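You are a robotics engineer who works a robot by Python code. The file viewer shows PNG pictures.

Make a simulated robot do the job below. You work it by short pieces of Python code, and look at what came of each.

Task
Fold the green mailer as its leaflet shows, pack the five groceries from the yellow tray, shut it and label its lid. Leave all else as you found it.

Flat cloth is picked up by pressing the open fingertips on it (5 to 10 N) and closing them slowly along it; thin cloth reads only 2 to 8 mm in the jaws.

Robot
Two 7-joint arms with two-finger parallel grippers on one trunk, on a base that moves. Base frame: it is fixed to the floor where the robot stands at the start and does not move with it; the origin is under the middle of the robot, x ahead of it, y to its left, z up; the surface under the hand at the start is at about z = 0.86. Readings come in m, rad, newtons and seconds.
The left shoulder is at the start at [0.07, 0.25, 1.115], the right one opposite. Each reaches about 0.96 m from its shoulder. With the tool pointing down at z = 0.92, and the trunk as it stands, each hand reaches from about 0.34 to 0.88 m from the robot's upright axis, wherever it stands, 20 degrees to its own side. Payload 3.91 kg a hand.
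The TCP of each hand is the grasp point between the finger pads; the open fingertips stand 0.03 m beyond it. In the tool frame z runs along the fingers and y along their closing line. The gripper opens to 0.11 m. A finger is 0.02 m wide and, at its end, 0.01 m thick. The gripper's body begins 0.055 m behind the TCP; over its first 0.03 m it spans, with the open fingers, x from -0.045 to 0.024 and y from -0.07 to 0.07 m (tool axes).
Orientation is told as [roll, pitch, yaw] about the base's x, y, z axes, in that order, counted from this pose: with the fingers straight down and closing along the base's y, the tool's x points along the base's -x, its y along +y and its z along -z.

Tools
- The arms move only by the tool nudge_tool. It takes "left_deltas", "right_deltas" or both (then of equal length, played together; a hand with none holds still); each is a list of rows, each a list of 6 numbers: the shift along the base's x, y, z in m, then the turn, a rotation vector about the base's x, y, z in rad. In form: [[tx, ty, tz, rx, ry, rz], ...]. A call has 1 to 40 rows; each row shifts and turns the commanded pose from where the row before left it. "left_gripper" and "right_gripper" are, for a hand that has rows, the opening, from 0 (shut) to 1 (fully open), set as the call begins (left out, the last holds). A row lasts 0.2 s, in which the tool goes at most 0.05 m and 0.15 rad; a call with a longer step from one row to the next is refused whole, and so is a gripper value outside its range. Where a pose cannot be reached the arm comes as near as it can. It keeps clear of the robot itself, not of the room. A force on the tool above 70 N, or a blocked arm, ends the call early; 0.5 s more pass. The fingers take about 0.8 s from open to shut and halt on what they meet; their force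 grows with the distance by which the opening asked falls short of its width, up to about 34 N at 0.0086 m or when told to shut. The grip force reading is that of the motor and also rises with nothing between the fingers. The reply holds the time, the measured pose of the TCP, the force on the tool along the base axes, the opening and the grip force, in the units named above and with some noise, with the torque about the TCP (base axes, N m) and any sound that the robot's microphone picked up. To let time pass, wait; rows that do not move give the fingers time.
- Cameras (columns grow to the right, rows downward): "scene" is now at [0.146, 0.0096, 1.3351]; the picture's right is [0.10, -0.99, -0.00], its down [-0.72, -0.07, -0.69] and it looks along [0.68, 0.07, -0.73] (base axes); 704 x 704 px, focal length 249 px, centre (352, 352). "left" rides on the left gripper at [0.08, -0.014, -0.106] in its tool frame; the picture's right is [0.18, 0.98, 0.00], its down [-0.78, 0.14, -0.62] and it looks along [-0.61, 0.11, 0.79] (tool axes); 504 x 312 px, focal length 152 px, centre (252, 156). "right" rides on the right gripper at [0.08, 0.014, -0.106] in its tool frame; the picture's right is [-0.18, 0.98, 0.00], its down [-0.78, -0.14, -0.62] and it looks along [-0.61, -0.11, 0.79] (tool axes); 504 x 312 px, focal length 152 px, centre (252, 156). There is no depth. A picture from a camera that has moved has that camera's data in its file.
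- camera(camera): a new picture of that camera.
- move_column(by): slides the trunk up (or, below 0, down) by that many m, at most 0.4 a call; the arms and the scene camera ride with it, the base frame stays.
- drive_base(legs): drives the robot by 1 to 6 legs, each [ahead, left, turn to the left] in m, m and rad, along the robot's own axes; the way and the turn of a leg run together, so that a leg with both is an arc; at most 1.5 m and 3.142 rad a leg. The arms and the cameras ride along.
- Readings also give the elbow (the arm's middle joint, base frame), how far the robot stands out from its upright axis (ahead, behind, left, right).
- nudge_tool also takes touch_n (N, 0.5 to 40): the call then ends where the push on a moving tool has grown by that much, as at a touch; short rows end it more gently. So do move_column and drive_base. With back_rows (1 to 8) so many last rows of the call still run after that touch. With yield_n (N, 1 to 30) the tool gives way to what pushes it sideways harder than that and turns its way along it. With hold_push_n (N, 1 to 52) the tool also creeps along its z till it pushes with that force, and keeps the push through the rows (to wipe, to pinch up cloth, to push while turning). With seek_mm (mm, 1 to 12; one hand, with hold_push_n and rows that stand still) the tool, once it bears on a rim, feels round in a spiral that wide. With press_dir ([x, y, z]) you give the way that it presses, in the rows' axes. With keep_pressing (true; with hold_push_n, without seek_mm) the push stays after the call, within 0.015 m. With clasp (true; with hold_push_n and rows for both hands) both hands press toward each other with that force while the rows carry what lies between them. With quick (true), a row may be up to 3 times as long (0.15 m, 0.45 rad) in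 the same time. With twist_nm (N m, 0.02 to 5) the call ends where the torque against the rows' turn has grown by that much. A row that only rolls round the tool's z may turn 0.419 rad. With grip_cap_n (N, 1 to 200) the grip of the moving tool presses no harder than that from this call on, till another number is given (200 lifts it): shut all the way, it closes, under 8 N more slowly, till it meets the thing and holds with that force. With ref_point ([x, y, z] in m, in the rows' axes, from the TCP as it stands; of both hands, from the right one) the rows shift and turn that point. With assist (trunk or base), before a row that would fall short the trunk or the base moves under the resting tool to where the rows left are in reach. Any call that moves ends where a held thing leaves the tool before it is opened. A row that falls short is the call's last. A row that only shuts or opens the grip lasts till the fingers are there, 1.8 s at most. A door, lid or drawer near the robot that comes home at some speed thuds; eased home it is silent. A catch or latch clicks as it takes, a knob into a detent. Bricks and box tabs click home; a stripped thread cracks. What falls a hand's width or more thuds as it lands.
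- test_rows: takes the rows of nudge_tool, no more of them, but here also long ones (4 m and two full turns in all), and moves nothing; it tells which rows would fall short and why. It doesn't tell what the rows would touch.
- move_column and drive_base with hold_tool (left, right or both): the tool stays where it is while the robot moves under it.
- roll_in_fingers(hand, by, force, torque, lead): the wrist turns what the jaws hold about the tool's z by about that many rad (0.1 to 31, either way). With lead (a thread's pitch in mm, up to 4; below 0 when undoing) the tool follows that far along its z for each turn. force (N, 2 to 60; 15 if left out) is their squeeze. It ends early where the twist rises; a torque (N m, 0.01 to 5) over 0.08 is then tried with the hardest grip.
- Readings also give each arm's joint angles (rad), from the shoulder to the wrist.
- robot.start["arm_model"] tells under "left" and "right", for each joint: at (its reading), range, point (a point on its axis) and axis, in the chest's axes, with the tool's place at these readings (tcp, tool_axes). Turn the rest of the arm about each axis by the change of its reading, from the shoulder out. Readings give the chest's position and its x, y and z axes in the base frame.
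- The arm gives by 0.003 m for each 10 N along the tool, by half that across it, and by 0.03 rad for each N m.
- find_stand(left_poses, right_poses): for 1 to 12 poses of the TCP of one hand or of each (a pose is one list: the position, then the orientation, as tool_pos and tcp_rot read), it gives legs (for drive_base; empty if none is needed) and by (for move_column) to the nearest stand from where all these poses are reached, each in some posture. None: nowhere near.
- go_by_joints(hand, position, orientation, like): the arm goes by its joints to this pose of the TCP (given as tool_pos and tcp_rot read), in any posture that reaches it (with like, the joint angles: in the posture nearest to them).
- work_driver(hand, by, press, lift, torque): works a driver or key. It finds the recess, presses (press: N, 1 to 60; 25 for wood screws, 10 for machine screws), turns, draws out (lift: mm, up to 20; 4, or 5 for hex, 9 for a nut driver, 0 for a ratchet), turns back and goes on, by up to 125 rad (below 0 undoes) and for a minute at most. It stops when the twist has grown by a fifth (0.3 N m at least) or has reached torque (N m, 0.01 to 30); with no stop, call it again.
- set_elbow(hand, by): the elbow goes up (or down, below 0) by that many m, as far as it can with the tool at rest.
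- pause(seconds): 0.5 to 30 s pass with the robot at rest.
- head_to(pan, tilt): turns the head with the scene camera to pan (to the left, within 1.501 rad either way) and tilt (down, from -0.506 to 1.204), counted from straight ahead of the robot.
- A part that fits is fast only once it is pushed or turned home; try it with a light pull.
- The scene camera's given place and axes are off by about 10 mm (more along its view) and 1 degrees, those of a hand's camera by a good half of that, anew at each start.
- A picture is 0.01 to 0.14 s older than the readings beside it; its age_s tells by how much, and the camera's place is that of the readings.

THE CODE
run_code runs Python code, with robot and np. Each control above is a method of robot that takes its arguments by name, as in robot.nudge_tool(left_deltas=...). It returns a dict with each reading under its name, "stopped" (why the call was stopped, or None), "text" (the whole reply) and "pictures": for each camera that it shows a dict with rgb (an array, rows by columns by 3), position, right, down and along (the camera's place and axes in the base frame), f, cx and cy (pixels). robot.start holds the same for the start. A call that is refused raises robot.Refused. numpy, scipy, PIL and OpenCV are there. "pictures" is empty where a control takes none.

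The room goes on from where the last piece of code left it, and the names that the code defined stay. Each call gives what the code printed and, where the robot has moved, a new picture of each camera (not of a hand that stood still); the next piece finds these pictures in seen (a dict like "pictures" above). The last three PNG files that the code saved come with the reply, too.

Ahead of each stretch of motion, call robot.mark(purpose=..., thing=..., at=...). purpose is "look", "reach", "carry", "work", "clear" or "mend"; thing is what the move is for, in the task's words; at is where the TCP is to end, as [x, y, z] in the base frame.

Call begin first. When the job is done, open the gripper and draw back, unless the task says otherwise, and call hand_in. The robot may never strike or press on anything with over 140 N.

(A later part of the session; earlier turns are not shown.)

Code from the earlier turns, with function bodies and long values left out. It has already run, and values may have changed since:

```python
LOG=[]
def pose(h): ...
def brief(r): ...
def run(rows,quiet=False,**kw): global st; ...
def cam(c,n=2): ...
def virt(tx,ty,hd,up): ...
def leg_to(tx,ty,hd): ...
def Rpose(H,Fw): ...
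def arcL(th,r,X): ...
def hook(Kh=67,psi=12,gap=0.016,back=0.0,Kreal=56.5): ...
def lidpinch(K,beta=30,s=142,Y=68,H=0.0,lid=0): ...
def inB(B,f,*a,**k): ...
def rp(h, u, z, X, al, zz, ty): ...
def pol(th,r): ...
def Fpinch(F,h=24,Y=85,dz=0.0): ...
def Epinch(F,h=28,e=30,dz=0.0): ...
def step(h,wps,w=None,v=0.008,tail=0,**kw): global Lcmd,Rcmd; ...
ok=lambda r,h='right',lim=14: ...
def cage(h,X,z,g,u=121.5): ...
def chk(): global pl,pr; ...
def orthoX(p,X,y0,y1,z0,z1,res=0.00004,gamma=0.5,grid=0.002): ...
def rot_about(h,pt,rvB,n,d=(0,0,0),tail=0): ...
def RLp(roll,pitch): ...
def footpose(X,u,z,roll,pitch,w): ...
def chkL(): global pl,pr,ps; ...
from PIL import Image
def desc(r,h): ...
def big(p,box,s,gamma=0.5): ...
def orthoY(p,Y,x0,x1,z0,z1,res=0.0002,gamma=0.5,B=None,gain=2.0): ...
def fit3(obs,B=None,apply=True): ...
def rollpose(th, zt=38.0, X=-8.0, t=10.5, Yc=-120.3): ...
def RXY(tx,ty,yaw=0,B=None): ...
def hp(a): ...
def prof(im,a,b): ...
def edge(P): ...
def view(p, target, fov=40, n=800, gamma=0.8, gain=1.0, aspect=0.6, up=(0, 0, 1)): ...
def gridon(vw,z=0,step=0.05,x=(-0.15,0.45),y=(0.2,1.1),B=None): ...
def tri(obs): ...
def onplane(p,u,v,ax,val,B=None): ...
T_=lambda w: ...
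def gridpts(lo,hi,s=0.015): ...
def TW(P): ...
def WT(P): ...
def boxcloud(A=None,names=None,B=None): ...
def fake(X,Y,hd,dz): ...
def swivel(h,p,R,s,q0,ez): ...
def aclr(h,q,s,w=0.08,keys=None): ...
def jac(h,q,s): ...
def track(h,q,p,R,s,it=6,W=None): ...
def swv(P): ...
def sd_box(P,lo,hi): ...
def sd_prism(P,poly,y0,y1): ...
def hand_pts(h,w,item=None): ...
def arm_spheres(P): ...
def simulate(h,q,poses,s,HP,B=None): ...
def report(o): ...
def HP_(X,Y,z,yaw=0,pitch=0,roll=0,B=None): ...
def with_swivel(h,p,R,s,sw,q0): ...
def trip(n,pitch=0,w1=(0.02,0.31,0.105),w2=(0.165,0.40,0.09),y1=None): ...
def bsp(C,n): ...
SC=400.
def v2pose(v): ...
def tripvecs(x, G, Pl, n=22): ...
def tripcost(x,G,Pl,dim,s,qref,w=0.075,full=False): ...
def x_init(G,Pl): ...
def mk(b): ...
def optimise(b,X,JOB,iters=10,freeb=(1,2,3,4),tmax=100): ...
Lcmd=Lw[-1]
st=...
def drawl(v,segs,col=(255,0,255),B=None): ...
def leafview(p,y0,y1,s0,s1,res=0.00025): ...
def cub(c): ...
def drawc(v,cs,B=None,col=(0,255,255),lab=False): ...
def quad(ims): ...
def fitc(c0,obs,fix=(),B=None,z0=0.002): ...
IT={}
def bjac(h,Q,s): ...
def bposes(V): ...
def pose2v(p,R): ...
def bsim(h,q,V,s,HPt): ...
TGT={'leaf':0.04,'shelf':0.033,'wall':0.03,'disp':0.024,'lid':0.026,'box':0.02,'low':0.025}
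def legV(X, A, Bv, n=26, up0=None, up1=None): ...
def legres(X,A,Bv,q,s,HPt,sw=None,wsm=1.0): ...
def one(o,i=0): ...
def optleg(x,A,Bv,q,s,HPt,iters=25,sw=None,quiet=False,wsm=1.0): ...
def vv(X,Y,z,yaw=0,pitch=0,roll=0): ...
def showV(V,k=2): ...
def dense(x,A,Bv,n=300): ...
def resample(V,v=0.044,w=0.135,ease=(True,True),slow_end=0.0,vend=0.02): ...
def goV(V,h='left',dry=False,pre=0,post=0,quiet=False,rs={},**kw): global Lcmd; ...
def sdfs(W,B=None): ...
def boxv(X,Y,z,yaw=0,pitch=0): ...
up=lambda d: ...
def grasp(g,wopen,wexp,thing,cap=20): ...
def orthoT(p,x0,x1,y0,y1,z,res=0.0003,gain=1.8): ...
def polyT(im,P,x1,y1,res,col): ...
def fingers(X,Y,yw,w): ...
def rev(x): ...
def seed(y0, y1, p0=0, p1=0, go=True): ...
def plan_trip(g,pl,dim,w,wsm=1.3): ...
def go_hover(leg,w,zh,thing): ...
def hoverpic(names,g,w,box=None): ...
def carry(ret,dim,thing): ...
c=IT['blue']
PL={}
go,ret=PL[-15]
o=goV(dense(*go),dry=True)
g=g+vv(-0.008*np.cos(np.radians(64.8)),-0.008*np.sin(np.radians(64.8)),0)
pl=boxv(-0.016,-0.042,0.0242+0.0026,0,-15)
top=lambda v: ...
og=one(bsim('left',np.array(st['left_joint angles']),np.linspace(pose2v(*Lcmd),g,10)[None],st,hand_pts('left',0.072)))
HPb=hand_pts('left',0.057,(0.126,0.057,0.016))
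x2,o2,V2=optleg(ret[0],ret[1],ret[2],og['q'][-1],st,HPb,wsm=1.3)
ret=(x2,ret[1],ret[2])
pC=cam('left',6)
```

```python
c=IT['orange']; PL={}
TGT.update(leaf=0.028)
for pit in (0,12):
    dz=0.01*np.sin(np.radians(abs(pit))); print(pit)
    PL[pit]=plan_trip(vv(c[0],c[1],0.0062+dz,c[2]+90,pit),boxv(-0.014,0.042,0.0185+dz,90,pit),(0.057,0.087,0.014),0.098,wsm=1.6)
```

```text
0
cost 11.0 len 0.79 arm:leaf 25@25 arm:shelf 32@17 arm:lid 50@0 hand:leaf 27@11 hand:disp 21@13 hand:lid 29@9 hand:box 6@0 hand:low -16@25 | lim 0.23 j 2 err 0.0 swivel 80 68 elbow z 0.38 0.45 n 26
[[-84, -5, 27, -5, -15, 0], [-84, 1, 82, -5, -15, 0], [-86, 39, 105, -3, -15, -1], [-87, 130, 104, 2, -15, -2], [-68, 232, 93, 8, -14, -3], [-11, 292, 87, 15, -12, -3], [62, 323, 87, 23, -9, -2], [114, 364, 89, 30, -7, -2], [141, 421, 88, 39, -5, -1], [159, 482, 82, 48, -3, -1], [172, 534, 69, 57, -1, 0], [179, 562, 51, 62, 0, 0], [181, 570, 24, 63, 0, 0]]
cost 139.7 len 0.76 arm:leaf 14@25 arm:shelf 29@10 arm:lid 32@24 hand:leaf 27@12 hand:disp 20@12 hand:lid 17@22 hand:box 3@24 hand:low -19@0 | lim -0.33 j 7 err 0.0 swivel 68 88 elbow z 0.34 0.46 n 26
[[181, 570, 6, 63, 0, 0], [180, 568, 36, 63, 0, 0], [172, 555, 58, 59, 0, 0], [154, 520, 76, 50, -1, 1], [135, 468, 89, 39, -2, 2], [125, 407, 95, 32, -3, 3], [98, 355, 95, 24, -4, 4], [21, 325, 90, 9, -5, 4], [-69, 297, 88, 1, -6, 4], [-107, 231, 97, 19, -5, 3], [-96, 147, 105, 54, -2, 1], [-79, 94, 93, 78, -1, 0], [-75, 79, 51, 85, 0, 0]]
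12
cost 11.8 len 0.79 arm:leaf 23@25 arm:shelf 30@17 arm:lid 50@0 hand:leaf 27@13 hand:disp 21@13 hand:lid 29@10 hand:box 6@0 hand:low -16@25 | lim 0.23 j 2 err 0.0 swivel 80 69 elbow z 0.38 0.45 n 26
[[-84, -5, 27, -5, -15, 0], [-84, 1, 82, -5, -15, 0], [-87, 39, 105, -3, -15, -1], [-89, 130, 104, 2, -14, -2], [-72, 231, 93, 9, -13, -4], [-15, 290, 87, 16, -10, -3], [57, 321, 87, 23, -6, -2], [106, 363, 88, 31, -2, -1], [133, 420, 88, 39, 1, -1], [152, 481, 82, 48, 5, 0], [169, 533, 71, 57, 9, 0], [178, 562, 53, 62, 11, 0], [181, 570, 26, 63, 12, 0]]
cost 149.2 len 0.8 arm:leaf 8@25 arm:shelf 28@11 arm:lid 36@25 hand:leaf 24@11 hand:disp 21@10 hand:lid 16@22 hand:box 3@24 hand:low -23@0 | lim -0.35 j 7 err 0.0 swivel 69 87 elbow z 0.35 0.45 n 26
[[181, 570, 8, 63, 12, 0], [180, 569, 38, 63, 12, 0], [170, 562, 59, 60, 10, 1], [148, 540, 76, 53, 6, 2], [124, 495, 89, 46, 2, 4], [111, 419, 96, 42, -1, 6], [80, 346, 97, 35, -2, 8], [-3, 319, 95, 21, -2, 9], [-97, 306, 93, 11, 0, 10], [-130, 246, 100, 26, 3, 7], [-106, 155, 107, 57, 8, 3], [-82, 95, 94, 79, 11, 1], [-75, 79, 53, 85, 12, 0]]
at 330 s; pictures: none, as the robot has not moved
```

```python
d=np.array([np.cos(np.radians(c[2])),np.sin(np.radians(c[2]))])
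for pit in (0,8):
    dz=0.01*np.sin(np.radians(abs(pit))); print('width',pit)
    PL['w',pit]=plan_trip(vv(*(np.array(c[:2])-0.022*d),0.0062+dz,c[2],pit),boxv(-0.030,0.042,0.0185+dz,0,pit),(0.09,0.057,0.014),0.066,wsm=1.6)
print('ends')
PL['e']=plan_trip(vv(c[0],c[1],0.0062,c[2]-90,0),boxv(-0.014,0.042,0.0185,-90,0),(0.057,0.087,0.014),0.098,wsm=1.6)
```

```text
width 0
cost 10.7 len 0.85 arm:leaf 26@25 arm:shelf 28@16 arm:lid 50@0 hand:leaf 25@15 hand:disp 20@16 hand:lid 27@10 hand:box 22@0 hand:low -16@25 | lim 0.23 j 2 err 0.0 swivel 80 62 elbow z 0.38 0.47 n 26
[[-84, -5, 27, -5, -15, 0], [-85, 1, 82, -5, -15, 0], [-89, 39, 110, -6, -15, 0], [-95, 132, 118, -8, -16, -1], [-77, 233, 115, -10, -16, -2], [-6, 287, 108, -10, -16, -2], [86, 314, 99, -9, -15, -2], [153, 358, 91, -9, -14, -3], [183, 421, 84, -12, -13, -3], [185, 488, 77, -17, -9, -2], [174, 542, 67, -23, -4, -1], [164, 572, 51, -26, -1, 0], [162, 580, 24, -27, 0, 0]]
cost 14.1 len 0.79 arm:leaf 26@0 arm:shelf 26@10 arm:lid 41@25 hand:leaf 22@10 hand:disp 17@10 hand:lid 26@15 hand:box 1@23 hand:low -19@0 | lim 0.25 j 4 err 0.0 swivel 62 76 elbow z 0.4 0.49 n 26
[[161, 580, 6, -27, 0, 0], [162, 578, 36, -27, 0, 0], [169, 559, 55, -26, -2, -1], [183, 512, 68, -23, -7, -3], [189, 445, 80, -19, -12, -5], [168, 372, 95, -15, -14, -6], [117, 316, 111, -12, -13, -5], [38, 299, 121, -11, -12, -4], [-41, 288, 125, -10, -10, -4], [-84, 233, 125, -9, -7, -3], [-92, 150, 118, -7, -3, -1], [-91, 95, 96, -6, -1, 0], [-91, 81, 51, -5, 0, 0]]
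width 8
cost 11.3 len 0.85 arm:leaf 30@25 arm:shelf 28@15 arm:lid 50@0 hand:leaf 25@15 hand:disp 18@15 hand:lid 27@10 hand:box 22@0 hand:low -16@25 | lim 0.23 j 2 err 0.0 swivel 80 66 elbow z 0.38 0.46 n 26
[[-84, -5, 27, -5, -15, 0], [-85, 1, 83, -5, -15, 0], [-92, 40, 112, -6, -14, -1], [-104, 133, 125, -7, -12, -2], [-91, 234, 126, -8, -9, -3], [-25, 285, 117, -7, -6, -4], [67, 310, 103, -6, -4, -5], [134, 358, 89, -6, -3, -6], [167, 429, 77, -9, -1, -6], [174, 497, 70, -15, 2, -5], [169, 547, 64, -22, 5, -2], [163, 573, 51, -26, 7, 0], [162, 580, 26, -27, 8, 0]]
cost 14.6 len 0.76 arm:leaf 30@0 arm:shelf 28@10 arm:lid 19@24 hand:leaf 24@10 hand:disp 18@10 hand:lid 28@15 hand:box 2@24 hand:low -24@0 | lim 0.33 j 4 err 0.0 swivel 66 79 elbow z 0.38 0.47 n 26
[[161, 580, 8, -27, 8, 0], [162, 578, 37, -26, 8, 0], [164, 562, 55, -24, 7, -2], [169, 522, 64, -18, 4, -5], [168, 461, 71, -10, 2, -8], [152, 391, 83, -3, 0, -9], [109, 330, 99, 1, 0, -9], [33, 300, 112, 3, 0, -8], [-48, 277, 120, 3, 0, -6], [-90, 220, 124, 1, 2, -4], [-95, 143, 118, -3, 6, -2], [-92, 94, 96, -5, 7, 0], [-91, 81, 52, -5, 8, 0]]
ends
cost 22.8 len 0.82 arm:leaf 27@12 arm:shelf 28@14 arm:lid 50@0 hand:leaf 7@12 hand:disp 14@14 hand:lid 41@11 hand:box 6@0 hand:low -16@25 | lim 0.23 j 2 err 0.0 swivel 80 61 elbow z 0.38 0.48 n 26
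[[-84, -5, 27, -5, -15, 0], [-85, 1, 82, -6, -15, 0], [-91, 40, 108, -9, -14, 0], [-101, 134, 112, -17, -12, 0], [-84, 238, 105, -29, -10, 0], [-10, 298, 95, -45, -9, 0], [83, 331, 88, -61, -9, 0], [134, 379, 83, -75, -9, 0], [146, 443, 79, -87, -8, 1], [155, 501, 74, -99, -5, 1], [169, 543, 66, -109, -2, 1], [179, 564, 50, -115, 0, 0], [181, 570, 24, -117, 0, 0]]
cost 18.1 len 0.75 arm:leaf 38@0 arm:shelf 27@11 arm:lid 29@25 hand:leaf 10@14 hand:disp 21@10 hand:lid 18@25 hand:box 3@24 hand:low -19@0 | lim 0.31 j 4 err 0.0 swivel 61 72 elbow z 0.41 0.51 n 26
[[181, 570, 6, -117, 0, 0], [180, 569, 36, -117, 0, 0], [174, 556, 55, -116, 0, 1], [159, 523, 68, -114, 0, 2], [141, 472, 79, -112, 1, 3], [124, 409, 91, -108, 2, 3], [89, 351, 103, -103, 3, 2], [13, 318, 110, -98, 4, 1], [-71, 288, 114, -95, 3, 1], [-105, 225, 118, -94, 2, 1], [-94, 144, 115, -94, 1, 1], [-79, 93, 95, -95, 0, 0], [-75, 79, 51, -95, 0, 0]]
at 330 s; pictures: none, as the robot has not moved
```

```python
_hp=hand_pts
def hand_pts(h,w,item=None):
    P=_hp(h,w)
    if item is not None:
        off=item[3] if len(item)>3 else 0.   # item's middle ahead of the grip (away from the camera)
        P=np.vstack([P,gridpts((-item[0]/2-off,-item[1]/2,0.034-item[2]),(item[0]/2-off,item[1]/2,0.034),0.03)])
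    return P
go,ret=PL['w',0]; g=go[2][-1]
r=go_hover(go,0.068,0.038,'orange pack (grocery)')
print('elbow',WT(np.array(st['left_elbow'])).round(3))
pF=hoverpic(['orange'],g,0.066,(0.07,0.27,0.48,0.68))
```

```text
arm:leaf 39@12 arm:shelf 28@15 arm:lid 53@0 hand:leaf 21@11 hand:disp 21@15 hand:lid 24@10 hand:box 21@0 hand:low 17@20 | lim 0.24 j 2 err 0.0 swivel 80 64 elbow z 0.39 0.47 n 21
t 335.4 stopped None at [163.7 578.3  39.9 -26.4  -0.5  -0.4] F [-0.3, -0.1, -0.4] w 0.0678 g 0.1 swivel 66 chest z 1.3097 []
elbow [-0.09  0.78  0.45]
at 335 s; pictures: scene, left, t.png
```

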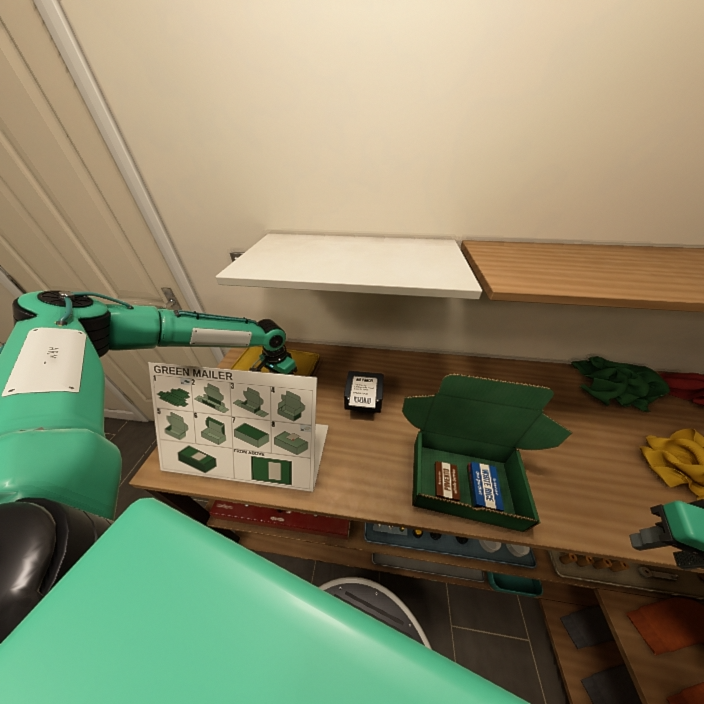

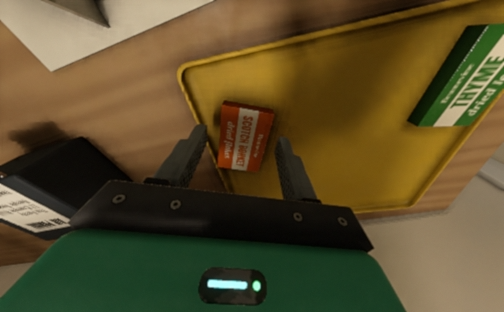

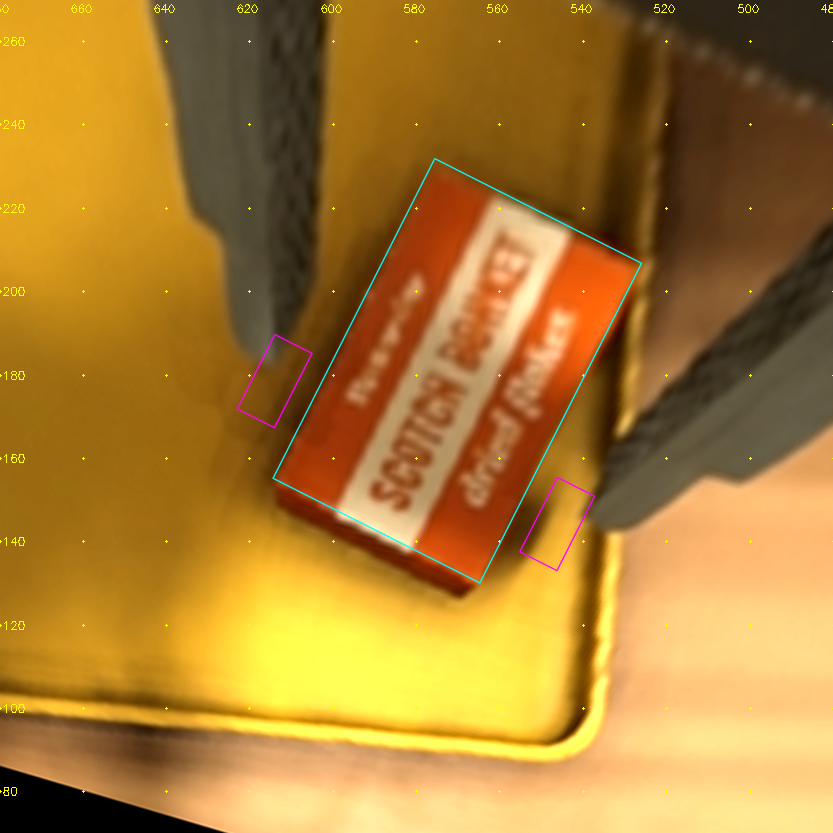

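```python
g=g+vv(-0.0015*d[1],0.0015*d[0],0.0005)
pl=boxv(-0.028,0.042,0.0182,0,0); dimO=(0.087,0.056,0.014,0.022)
A2=[g,g+up(0.025),g+up(0.055)]; B2=[top(pl),pl+up(0.05),pl]
og=one(bsim('left',np.array(st['left_joint angles']),np.linspace(pose2v(*Lcmd),g,10)[None],st,hand_pts('left',0.068))); report(og)
x2,o2,V2=optleg(ret[0],A2,B2,og['q'][-1],st,hand_pts('left',0.056,dimO),wsm=1.4); showV(V2); ret=(x2,A2,B2)
okc=og['c']['arm:leaf'].min()>0.016 and all(v.min()>0.016 for k,v in o2['c'].items() if k not in('hand:low',))
print(okc)
if okc and grasp(g,0.068,0.056,'orange pack (grocery)',cap=15):
    r=carry(ret,dimO,'orange pack (grocery)')
    pC=cam('left',6)
    Image.fromarray(big(pC,(0,0,504,312),2.5,0.7)).save('a.png')
```

```text
arm:leaf 25@9 arm:shelf 57@0 hand:leaf 35@9 hand:low -15@9 | lim 0.41 j 3 err 0.0 swivel 66 63 elbow z 0.43 0.45 n 10
cost 7.8 len 0.79 arm:leaf 25@0 arm:shelf 28@9 arm:lid 40@25 hand:leaf 24@10 hand:disp 19@10 hand:lid 28@15 hand:box 25@22 hand:low -19@0 | lim 0.26 j 4 err 0.0 swivel 63 78 elbow z 0.39 0.48 n 26
[[162, 582, 7, -27, 0, 0], [163, 579, 36, -27, 0, 0], [170, 561, 56, -25, -2, -1], [185, 516, 69, -23, -7, -3], [192, 450, 80, -18, -12, -4], [171, 377, 93, -14, -14, -5], [117, 320, 104, -11, -13, -4], [36, 300, 110, -10, -12, -4], [-45, 288, 112, -9, -10, -3], [-87, 232, 115, -8, -7, -2], [-93, 149, 113, -7, -3, -1], [-90, 95, 94, -5, -1, 0], [-89, 80, 51, -5, 0, 0]]
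True
arm:leaf 25@2 hand:leaf 35@2 hand:low -15@2 | lim 0.41 j 3 err 0.0 swivel 65 63 elbow z 0.43 0.44 n 3
t 336.4 stopped None at [162.7 582.1   7.  -27.   -0.2   0.1] F [0.2, -0.3, -0.1] w 0.0678 g 0.0 swivel 63 chest z 1.3042 []
grip 337.6 0.0536 12.5 [0.2, 0.7, -0.1] None
arm:leaf 36@0 arm:shelf 26@5 arm:lid 39@19 hand:leaf 16@6 hand:disp 16@5 hand:lid 23@10 hand:box 25@16 hand:low -8@21 | lim 0.25 j 4 err 0.0 swivel 64 76 elbow z 0.39 0.48 n 22
t 342.3 stopped None at [-89.3  78.   22.   -5.3  -0.1  -0.3] F [-0.4, -0.6, 9.8] w 0.0536 g 12.5 swivel 78 chest z 1.3073 []
at 342 s; pictures: scene, left, a.png
```

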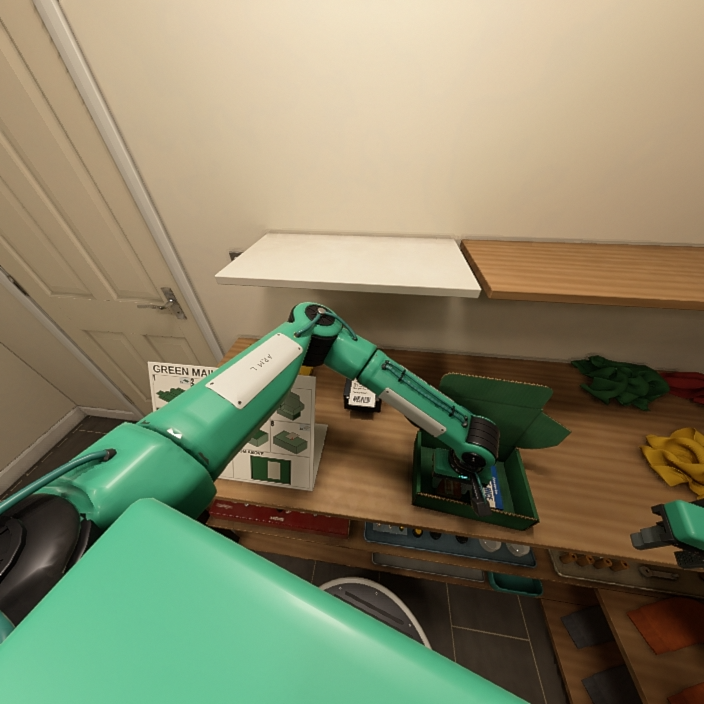

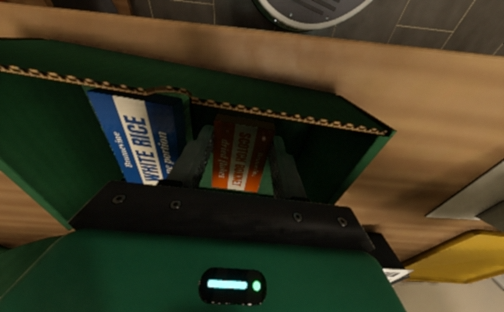

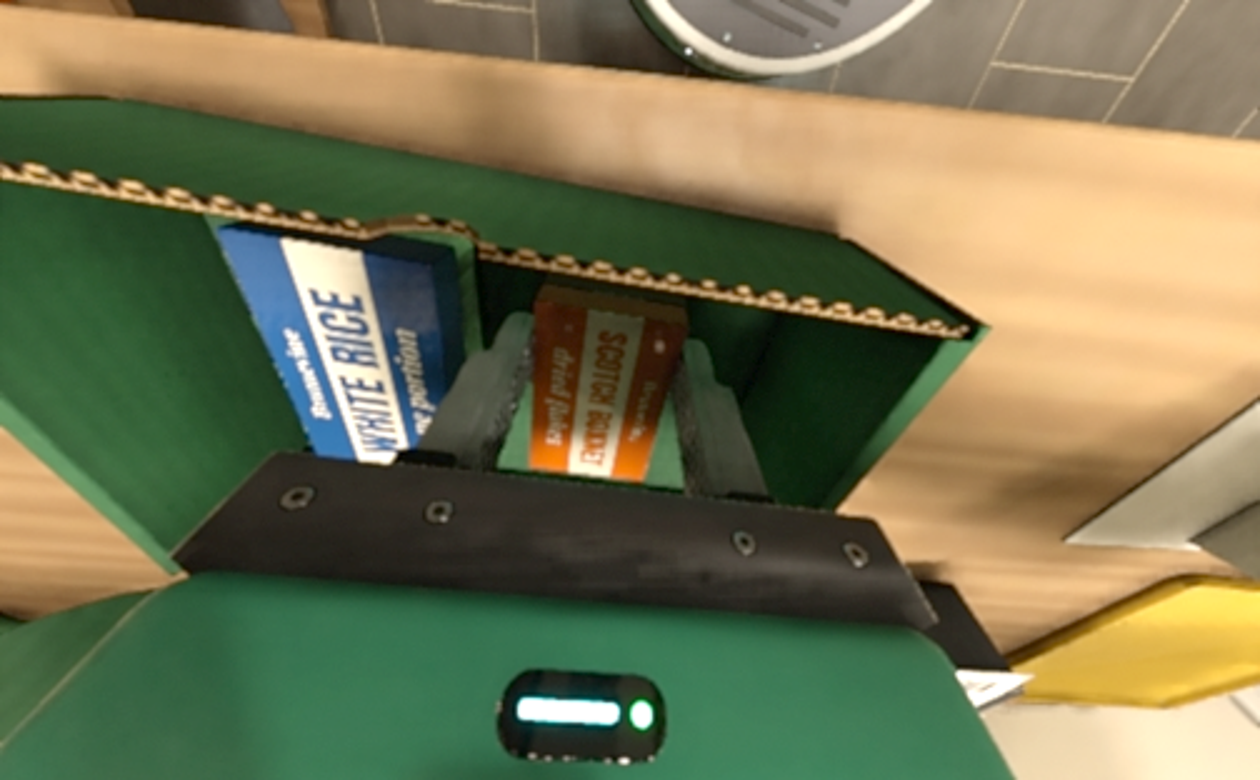

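```python
c=IT['green']; PL={}
for yw,pit in ((90,0),(90,15),(-90,0)):
    dz=0.01*np.sin(np.radians(abs(pit))); print(yw,pit)
    pl=boxv(-0.008,-0.042,0.0455+dz,0,pit) if yw>0 else boxv(-0.012,0.042,0.0385,-90,pit)
    PL[yw,pit]=plan_trip(vv(c[0],c[1],0.0065+dz,c[2]+yw,pit),pl,(0.057,0.086,0.015),0.095,wsm=1.8)
```

```text
90 0
cost 22.4 len 0.93 arm:leaf 11@25 arm:shelf 33@15 arm:lid 41@1 hand:leaf 26@13 hand:disp 21@14 hand:lid 28@9 hand:box 7@1 hand:low -16@25 | lim 0.35 j 4 err 0.0 swivel 78 60 elbow z 0.38 0.46 n 26
[[-89, 80, 18, -5, 0, 0], [-89, 84, 76, -5, 0, 0], [-89, 114, 104, -2, -1, 0], [-88, 184, 108, 6, -3, 0], [-66, 262, 100, 15, -5, 0], [-4, 307, 94, 24, -6, 1], [71, 338, 91, 32, -5, 2], [116, 398, 91, 39, -5, 3], [135, 492, 90, 48, -5, 2], [150, 609, 83, 58, -3, 1], [167, 718, 70, 68, -2, 1], [176, 781, 51, 74, 0, 0], [179, 798, 25, 75, 0, 0]]
cost 23.8 len 1.0 arm:leaf 11@0 arm:shelf 30@10 arm:lid 23@25 hand:leaf 25@15 hand:disp 21@11 hand:lid 26@16 hand:box 12@25 hand:low -20@0 | lim 0.26 j 2 err 0.0 swivel 60 77 elbow z 0.4 0.46 n 26
[[179, 799, 6, 75, 0, 0], [178, 794, 36, 75, 0, 0], [174, 756, 58, 72, 0, 0], [162, 665, 75, 64, 0, 0], [145, 543, 86, 54, 0, 0], [126, 430, 92, 44, 0, 0], [89, 349, 92, 35, 0, 0], [21, 311, 92, 27, 0, -1], [-52, 278, 95, 19, -1, -2], [-87, 195, 104, 10, -1, -2], [-86, 85, 112, 1, 0, -1], [-78, 14, 107, -4, 0, 0], [-76, -5, 76, -5, 0, 0]]
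90 15
cost 24.7 len 0.93 arm:leaf 9@25 arm:shelf 30@14 arm:lid 41@1 hand:leaf 25@10 hand:disp 20@12 hand:lid 25@9 hand:box 7@1 hand:low -16@25 | lim 0.36 j 4 err 0.0 swivel 78 59 elbow z 0.38 0.46 n 26
[[-89, 80, 18, -5, 0, 0], [-89, 84, 76, -5, 0, 0], [-90, 113, 105, -2, -1, 0], [-91, 181, 110, 6, -3, -1], [-68, 258, 101, 15, -5, 0], [-2, 306, 93, 22, -4, 1], [76, 344, 90, 28, -1, 2], [116, 416, 92, 36, 1, 2], [125, 519, 94, 45, 4, 1], [139, 632, 88, 56, 7, 1], [161, 729, 74, 67, 12, 0], [175, 784, 54, 73, 14, 0], [179, 799, 27, 75, 15, 0]]
cost 166.0 len 1.15 arm:leaf 9@0 arm:shelf 27@11 arm:lid -27@25 hand:leaf 22@13 hand:disp 20@11 hand:lid -4@25 hand:box 12@25 hand:low -24@0 | lim 0.18 j 4 err 0.4 swivel 59 82 elbow z 0.38 0.49 n 26
[[179, 799, 9, 75, 15, 0], [178, 794, 39, 74, 15, 0], [167, 762, 61, 70, 14, 0], [144, 682, 79, 60, 12, -1], [123, 571, 90, 47, 10, -1], [118, 459, 91, 34, 10, -1], [82, 363, 96, 23, 9, -1], [-42, 293, 120, 13, 5, 0], [-183, 231, 149, 5, 0, 0], [-214, 149, 154, -1, 2, 0], [-148, 62, 137, -4, 9, 0], [-92, 9, 114, -5, 14, 0], [-77, -5, 78, -5, 15, 0]]
-90 0
cost 29.9 len 0.96 arm:leaf 14@25 arm:shelf 25@15 arm:lid 41@1 hand:leaf 12@13 hand:disp 26@15 hand:lid 19@12 hand:box 7@1 hand:low -16@25 | lim 0.37 j 4 err 0.1 swivel 78 58 elbow z 0.38 0.48 n 26
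[[-89, 80, 18, -5, 0, 0], [-90, 83, 76, -6, 0, 0], [-96, 107, 107, -9, 0, 1], [-110, 165, 115, -19, -1, 2], [-101, 229, 113, -32, 0, 3], [-43, 269, 113, -45, 2, 3], [40, 303, 110, -59, 4, 3], [107, 367, 95, -72, 6, 3], [147, 467, 75, -85, 5, 3], [167, 593, 64, -94, 3, 2], [176, 711, 60, -101, 2, 1], [178, 780, 49, -104, 0, 0], [179, 798, 25, -105, 0, 0]]
cost 26.9 len 0.95 arm:leaf 14@0 arm:shelf 25@11 arm:lid 28@25 hand:leaf 14@14 hand:disp 22@10 hand:lid 16@25 hand:box 6@25 hand:low -20@0 | lim 0.34 j 4 err 0.1 swivel 58 74 elbow z 0.41 0.49 n 26
[[179, 799, 6, -105, 0, 0], [178, 793, 36, -105, 0, 0], [171, 752, 56, -105, 0, 1], [156, 650, 71, -104, 1, 2], [137, 523, 82, -102, 2, 3], [122, 415, 92, -100, 4, 2], [90, 344, 100, -97, 6, 0], [16, 310, 105, -94, 6, 0], [-68, 283, 109, -92, 4, 0], [-103, 222, 114, -92, 2, 1], [-92, 143, 115, -94, 1, 0], [-77, 93, 104, -95, 0, 0], [-73, 79, 69, -95, 0, 0]]
at 342 s; pictures: none, as the robot has not moved
```

```python
go,ret=PL[90,0]; g=go[2][-1]
qg=one(bsim('left',np.array(st['left_joint angles']),dense(*go,n=30)[None],st,hand_pts('left',0.095)))['q'][-1]
for roll in (0,):
  for sw in (60,54,48):
    q=with_swivel('left',*v2pose(g),st,sw,qg); print('swivel',sw,'elbow z',(jac('left',q,st)[2][3][2]-.862).round(3),q.round(2))
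    x2,o2,V2=optleg(ret[0],ret[1],ret[2],q,st,hand_pts('left',0.086,(0.057,0.086,0.015)),wsm=1.6); showV(V2)
for roll in (4,-4):
    g2=g+vv(0,0,0,0,0,roll); o=one(bsim('left',qg,np.array([g,g2])[None],st,hand_pts('left',0.095))); print(roll,o['c']['arm:leaf'],WT(o['P'][-1][5]).round(3))
```

```text
swivel 60 elbow z 0.42 [ 1.46  1.2  -2.08  1.14  1.82 -1.01  1.43]
cost 19.8 len 1.0 arm:leaf 11@0 arm:shelf 29@10 arm:lid 23@25 hand:leaf 25@15 hand:disp 21@11 hand:lid 26@16 hand:box 12@25 hand:low -20@0 | lim 0.26 j 2 err 0.0 swivel 60 77 elbow z 0.4 0.46 n 26
[[179, 799, 6, 75, 0, 0], [178, 794, 36, 75, 0, 0], [174, 756, 58, 72, 0, 0], [162, 665, 75, 64, 0, 0], [146, 543, 87, 54, 0, 0], [126, 431, 92, 44, 0, 0], [89, 349, 93, 35, 0, 0], [21, 311, 93, 27, 0, -1], [-52, 278, 96, 19, -1, -2], [-88, 196, 104, 10, -1, -2], [-86, 85, 112, 1, 0, -1], [-78, 14, 107, -4, 0, 0], [-76, -5, 76, -5, 0, 0]]
swivel 54 elbow z 0.437 [ 1.58  1.17 -2.29  1.14  1.92 -0.95  1.4 ]
cost 17.1 len 1.0 arm:leaf 20@0 arm:shelf 28@11 arm:lid 29@25 hand:leaf 25@12 hand:disp 20@11 hand:lid 26@25 hand:box 12@25 hand:low -20@0 | lim 0.22 j 2 err 0.0 swivel 54 69 elbow z 0.43 0.51 n 26
[[179, 799, 6, 75, 0, 0], [178, 794, 36, 75, 0, 0], [172, 757, 57, 71, 0, -1], [159, 666, 73, 64, -1, -2], [141, 545, 83, 53, -1, -3], [124, 430, 89, 44, -1, -3], [91, 347, 92, 35, -1, -2], [24, 309, 93, 27, -1, -2], [-51, 277, 96, 19, -2, -2], [-88, 196, 104, 10, -1, -2], [-86, 85, 112, 1, -1, -1], [-78, 14, 107, -4, 0, 0], [-76, -5, 76, -5, 0, 0]]
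swivel 48 elbow z 0.451 [ 1.68  1.13 -2.46  1.14  2.02 -0.89  1.38]
cost 23.3 len 1.0 arm:leaf 28@0 arm:shelf 26@10 arm:lid 30@25 hand:leaf 24@11 hand:disp 17@11 hand:lid 26@25 hand:box 12@25 hand:low -20@0 | lim 0.09 j 3 err 0.1 swivel 48 58 elbow z 0.45 0.56 n 26
[[179, 799, 6, 75, 0, 0], [179, 794, 36, 74, 0, 0], [178, 759, 53, 71, 2, -2], [174, 673, 60, 61, 6, -5], [158, 549, 67, 49, 9, -9], [121, 419, 82, 39, 8, -9], [65, 321, 97, 31, 5, -8], [-1, 286, 101, 23, 3, -7], [-59, 271, 98, 15, 2, -7], [-85, 199, 103, 7, 2, -5], [-84, 88, 111, 0, 1, -2], [-78, 15, 107, -4, 0, 0], [-76, -5, 76, -5, 0, 0]]
4 [0.0112 0.0177] [0.194 0.795 0.226]
-4 [0.0112 0.0041] [0.164 0.803 0.226]
at 342 s; pictures: none, as the robot has not moved
```

```python
r=go_hover(go,0.076,0.05,'green pack (grocery)')
print('elbow',WT(np.array(st['left_elbow'])).round(3))
pG=hoverpic(['green'],g,0.094,(0.08,0.28,0.70,0.90))
```

```text
arm:leaf 37@21 arm:shelf 33@12 arm:lid 41@0 hand:leaf 23@8 hand:disp 21@11 hand:lid 22@6 hand:box 17@0 hand:low 16@0 | lim 0.36 j 4 err 0.0 swivel 78 65 elbow z 0.4 0.46 n 22
t 348.1 stopped None at [177.5 783.4  50.7  73.6  -0.5   0.2] F [-0.5, -0.7, 0.7] w 0.0756 g 0.1 swivel 67 chest z 1.3085 []
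elbow [-0.154  0.832  0.435]
at 348 s; pictures: scene, left, t.png
```

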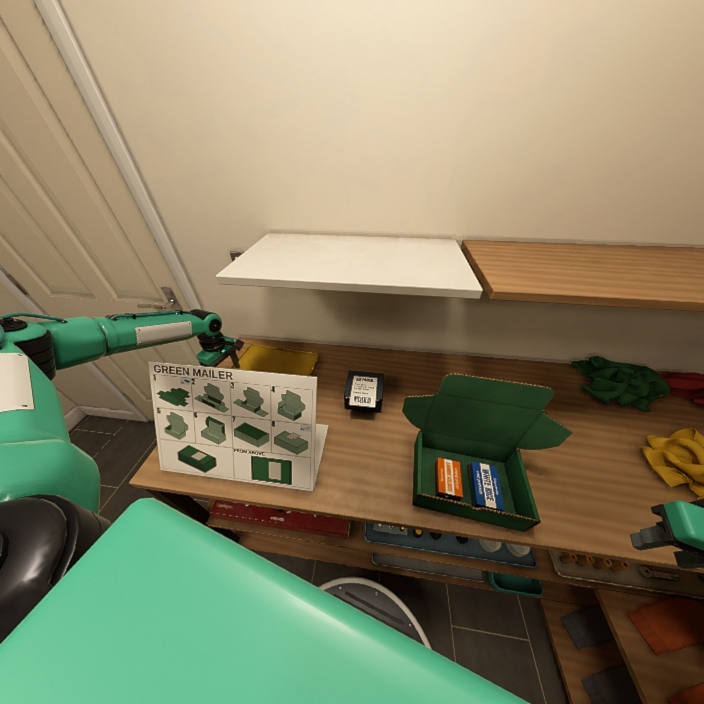

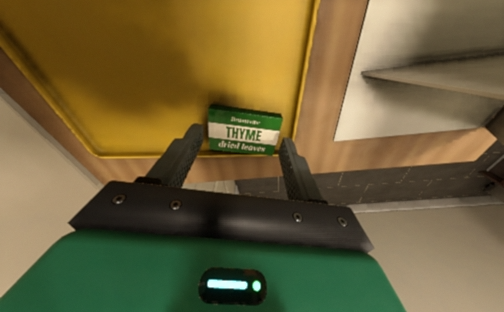

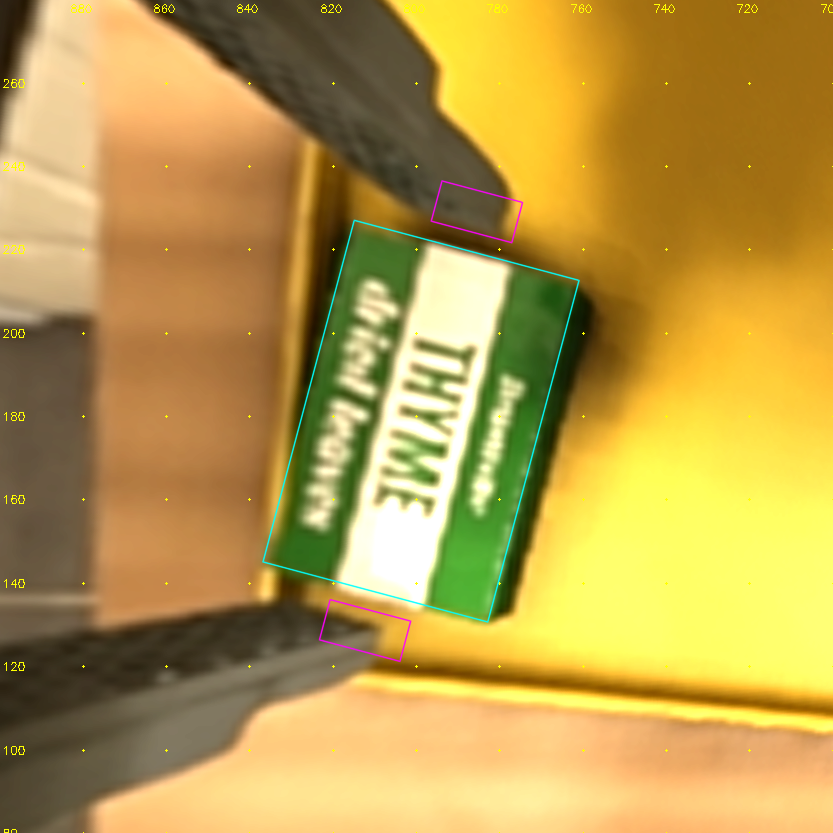

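```python
g=vv(c[0],c[1]-0.001,0.0072,c[2]+90,0,3)
qn=np.array(st['left_joint angles']); Vg=np.linspace(pose2v(*Lcmd),g,10)
for sw in (67,61,58,55):
    q=with_swivel('left',*jac('left',qn,st)[:2],st,sw,qn); print(sw,'dz',(jac('left',q,st)[2][3][2]-jac('left',qn,st)[2][3][2]).round(3),end=' '); report(one(bsim('left',q,Vg[None],st,hand_pts('left',0.095))))
r=robot.set_elbow(hand='left',by=0.025); st=r; LOG.append(r); brief(r)
qn=np.array(st['left_joint angles']); print(swv(jac('left',qn,st)[2]),(pose2v(*pose('left'))-pose2v(*Lcmd))*[1000,1000,1000,SC,SC,SC])
og=one(bsim('left',qn,Vg[None],st,hand_pts('left',0.095))); report(og)
pl=boxv(-0.008,-0.042,0.0462,0,0,)+vv(0,0,0,0,0,3); dimG=(0.057,0.086,0.016)
A2=[g,g+up(0.025),g+up(0.055)]; B2=[top(pl),pl+up(0.04),pl]
x2,o2,V2=optleg(ret[0],A2,B2,og['q'][-1],st,hand_pts('left',0.086,dimG),wsm=1.6); showV(V2); ret=(x2,A2,B2)
```

```text
67 dz 0.0 arm:leaf 15@9 hand:low -18@9 | lim 0.53 j 3 err 0.0 swivel 67 61 elbow z 0.42 0.43 n 10
61 dz 0.02 arm:leaf 25@9 hand:low -18@9 | lim 0.29 j 3 err 0.0 swivel 61 54 elbow z 0.43 0.45 n 10
58 dz 0.029 arm:leaf 29@9 hand:low -18@9 | lim 0.2 j 3 err 0.0 swivel 58 51 elbow z 0.44 0.46 n 10
55 dz 0.039 arm:leaf 34@9 hand:low -18@9 | lim 0.09 j 3 err 0.0 swivel 54 48 elbow z 0.45 0.47 n 10
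t=349.1 stopped=None
 left: B=[174.1 765.2  81. ] rpy=[ 0.  -0.5 85.8] F_B=[-0.3  0.7 -0.4] T_B=[ 0.    0.01 -0.02] w=0.0756 g=0.0 elb=[0.3  0.8  1.32]
 right: B=[-119.6 -242.3  195.8] rpy=[-0.4 -4.6 -5.5] F_B=[-0.7 -0.8 -0.5] T_B=[-0.01 -0.02  0.02] w=0.0445 g=0.1 elb=[ 0.18 -0.47  1.3 ]
 >> stops so far: 1, the hardest at 103 N
59.658608347819616 [ 1.3263 -0.4259  0.3777 -0.0301 -0.1948 -0.1156]
arm:leaf 27@9 hand:low -18@9 | lim 0.23 j 3 err 0.0 swivel 59 53 elbow z 0.44 0.46 n 10
cost 16.6 len 0.99 arm:leaf 27@0 arm:shelf 26@11 arm:lid 30@25 hand:leaf 25@15 hand:disp 19@11 hand:lid 26@25 hand:box 11@25 hand:low -21@0 | lim 0.19 j 2 err 0.1 swivel 53 68 elbow z 0.43 0.52 n 26
[[179, 798, 7, 75, 0, 3], [178, 793, 37, 75, 0, 3], [171, 758, 57, 72, 0, 2], [155, 671, 70, 64, -1, 0], [137, 552, 80, 54, -2, -2], [124, 437, 88, 45, -2, -3], [97, 350, 92, 36, -2, -2], [30, 311, 93, 28, -3, -2], [-48, 281, 94, 20, -3, -1], [-86, 199, 102, 11, -2, 0], [-86, 87, 110, 2, -1, 2], [-78, 15, 102, -4, 0, 3], [-76, -5, 72, -5, 0, 3]]
at 349 s; pictures: scene
```

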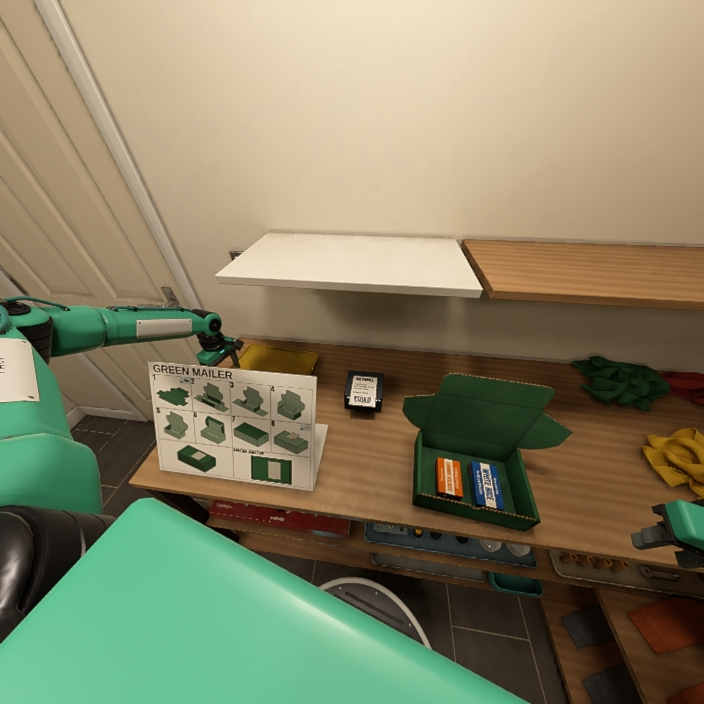

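```python
pl=boxv(-0.008,-0.042,0.0455,0,0); B2=[top(pl),pl+up(0.04),pl]; ret=(x2,A2,B2)
v0=pose2v(*Lcmd); Vg=bsp([v0,v0+vv(0.0005,0.008,-0.006,0.5,0,1),g+up(0.028),g+up(0.012),g],60)
robot.mark(purpose='reach',thing='green pack (grocery)',at=list(bposes(g[None])[0][0]))
r=goV(Vg,pre=1,left_gripper=0.096/0.11,rs=dict(ease=(True,True),v=0.014,vend=0.01),HPt=hand_pts('left',0.096))
if r['stopped'] is None and np.linalg.norm(r['left_ft_force'])<3:
    r=run({'left_deltas':[[0.]*6]},quiet=True,left_gripper=0,grip_cap_n=15)
    print('grip',r['t'],r['left_gripper_width'],r['left_finger_force'],r['left_ft_force'],r['stopped'])
    if abs(r['left_gripper_width']-0.085)<0.005 and r['left_finger_force']>9:
        r=carry(ret,dimG,'green pack (grocery)')
pC=cam('left',6)
Image.fromarray(big(pC,(0,0,504,312),2.5,0.7)).save('a.png')
```

```text
arm:leaf 27@3 hand:low -18@3 | lim 0.23 j 3 err 0.0 swivel 57 52 elbow z 0.44 0.45 n 4
t 350.8 stopped None at [180.1 799.5   5.8  74.9   0.1   3.2] F [0.2, -0.3, 0.0] w 0.0955 g 0.1 swivel 58 chest z 1.3049 []
grip 352.1 0.0835 13.0 [-0.1, -0.8, 0.9] None
arm:leaf 30@0 arm:shelf 35@10 arm:lid 24@26 hand:leaf 22@11 hand:disp 19@10 hand:lid 26@26 hand:box 12@26 hand:low -1@0 | lim 0.25 j 2 err 0.0 swivel 60 75 elbow z 0.41 0.48 n 27
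t 357.9 stopped None at [-75.5  -5.6  48.5  -5.1  -0.2   0. ] F [-0.4, -0.8, 6.6] w 0.0835 g 12.5 swivel 77 chest z 1.3109 []
at 358 s; pictures: scene, left, a.png
```

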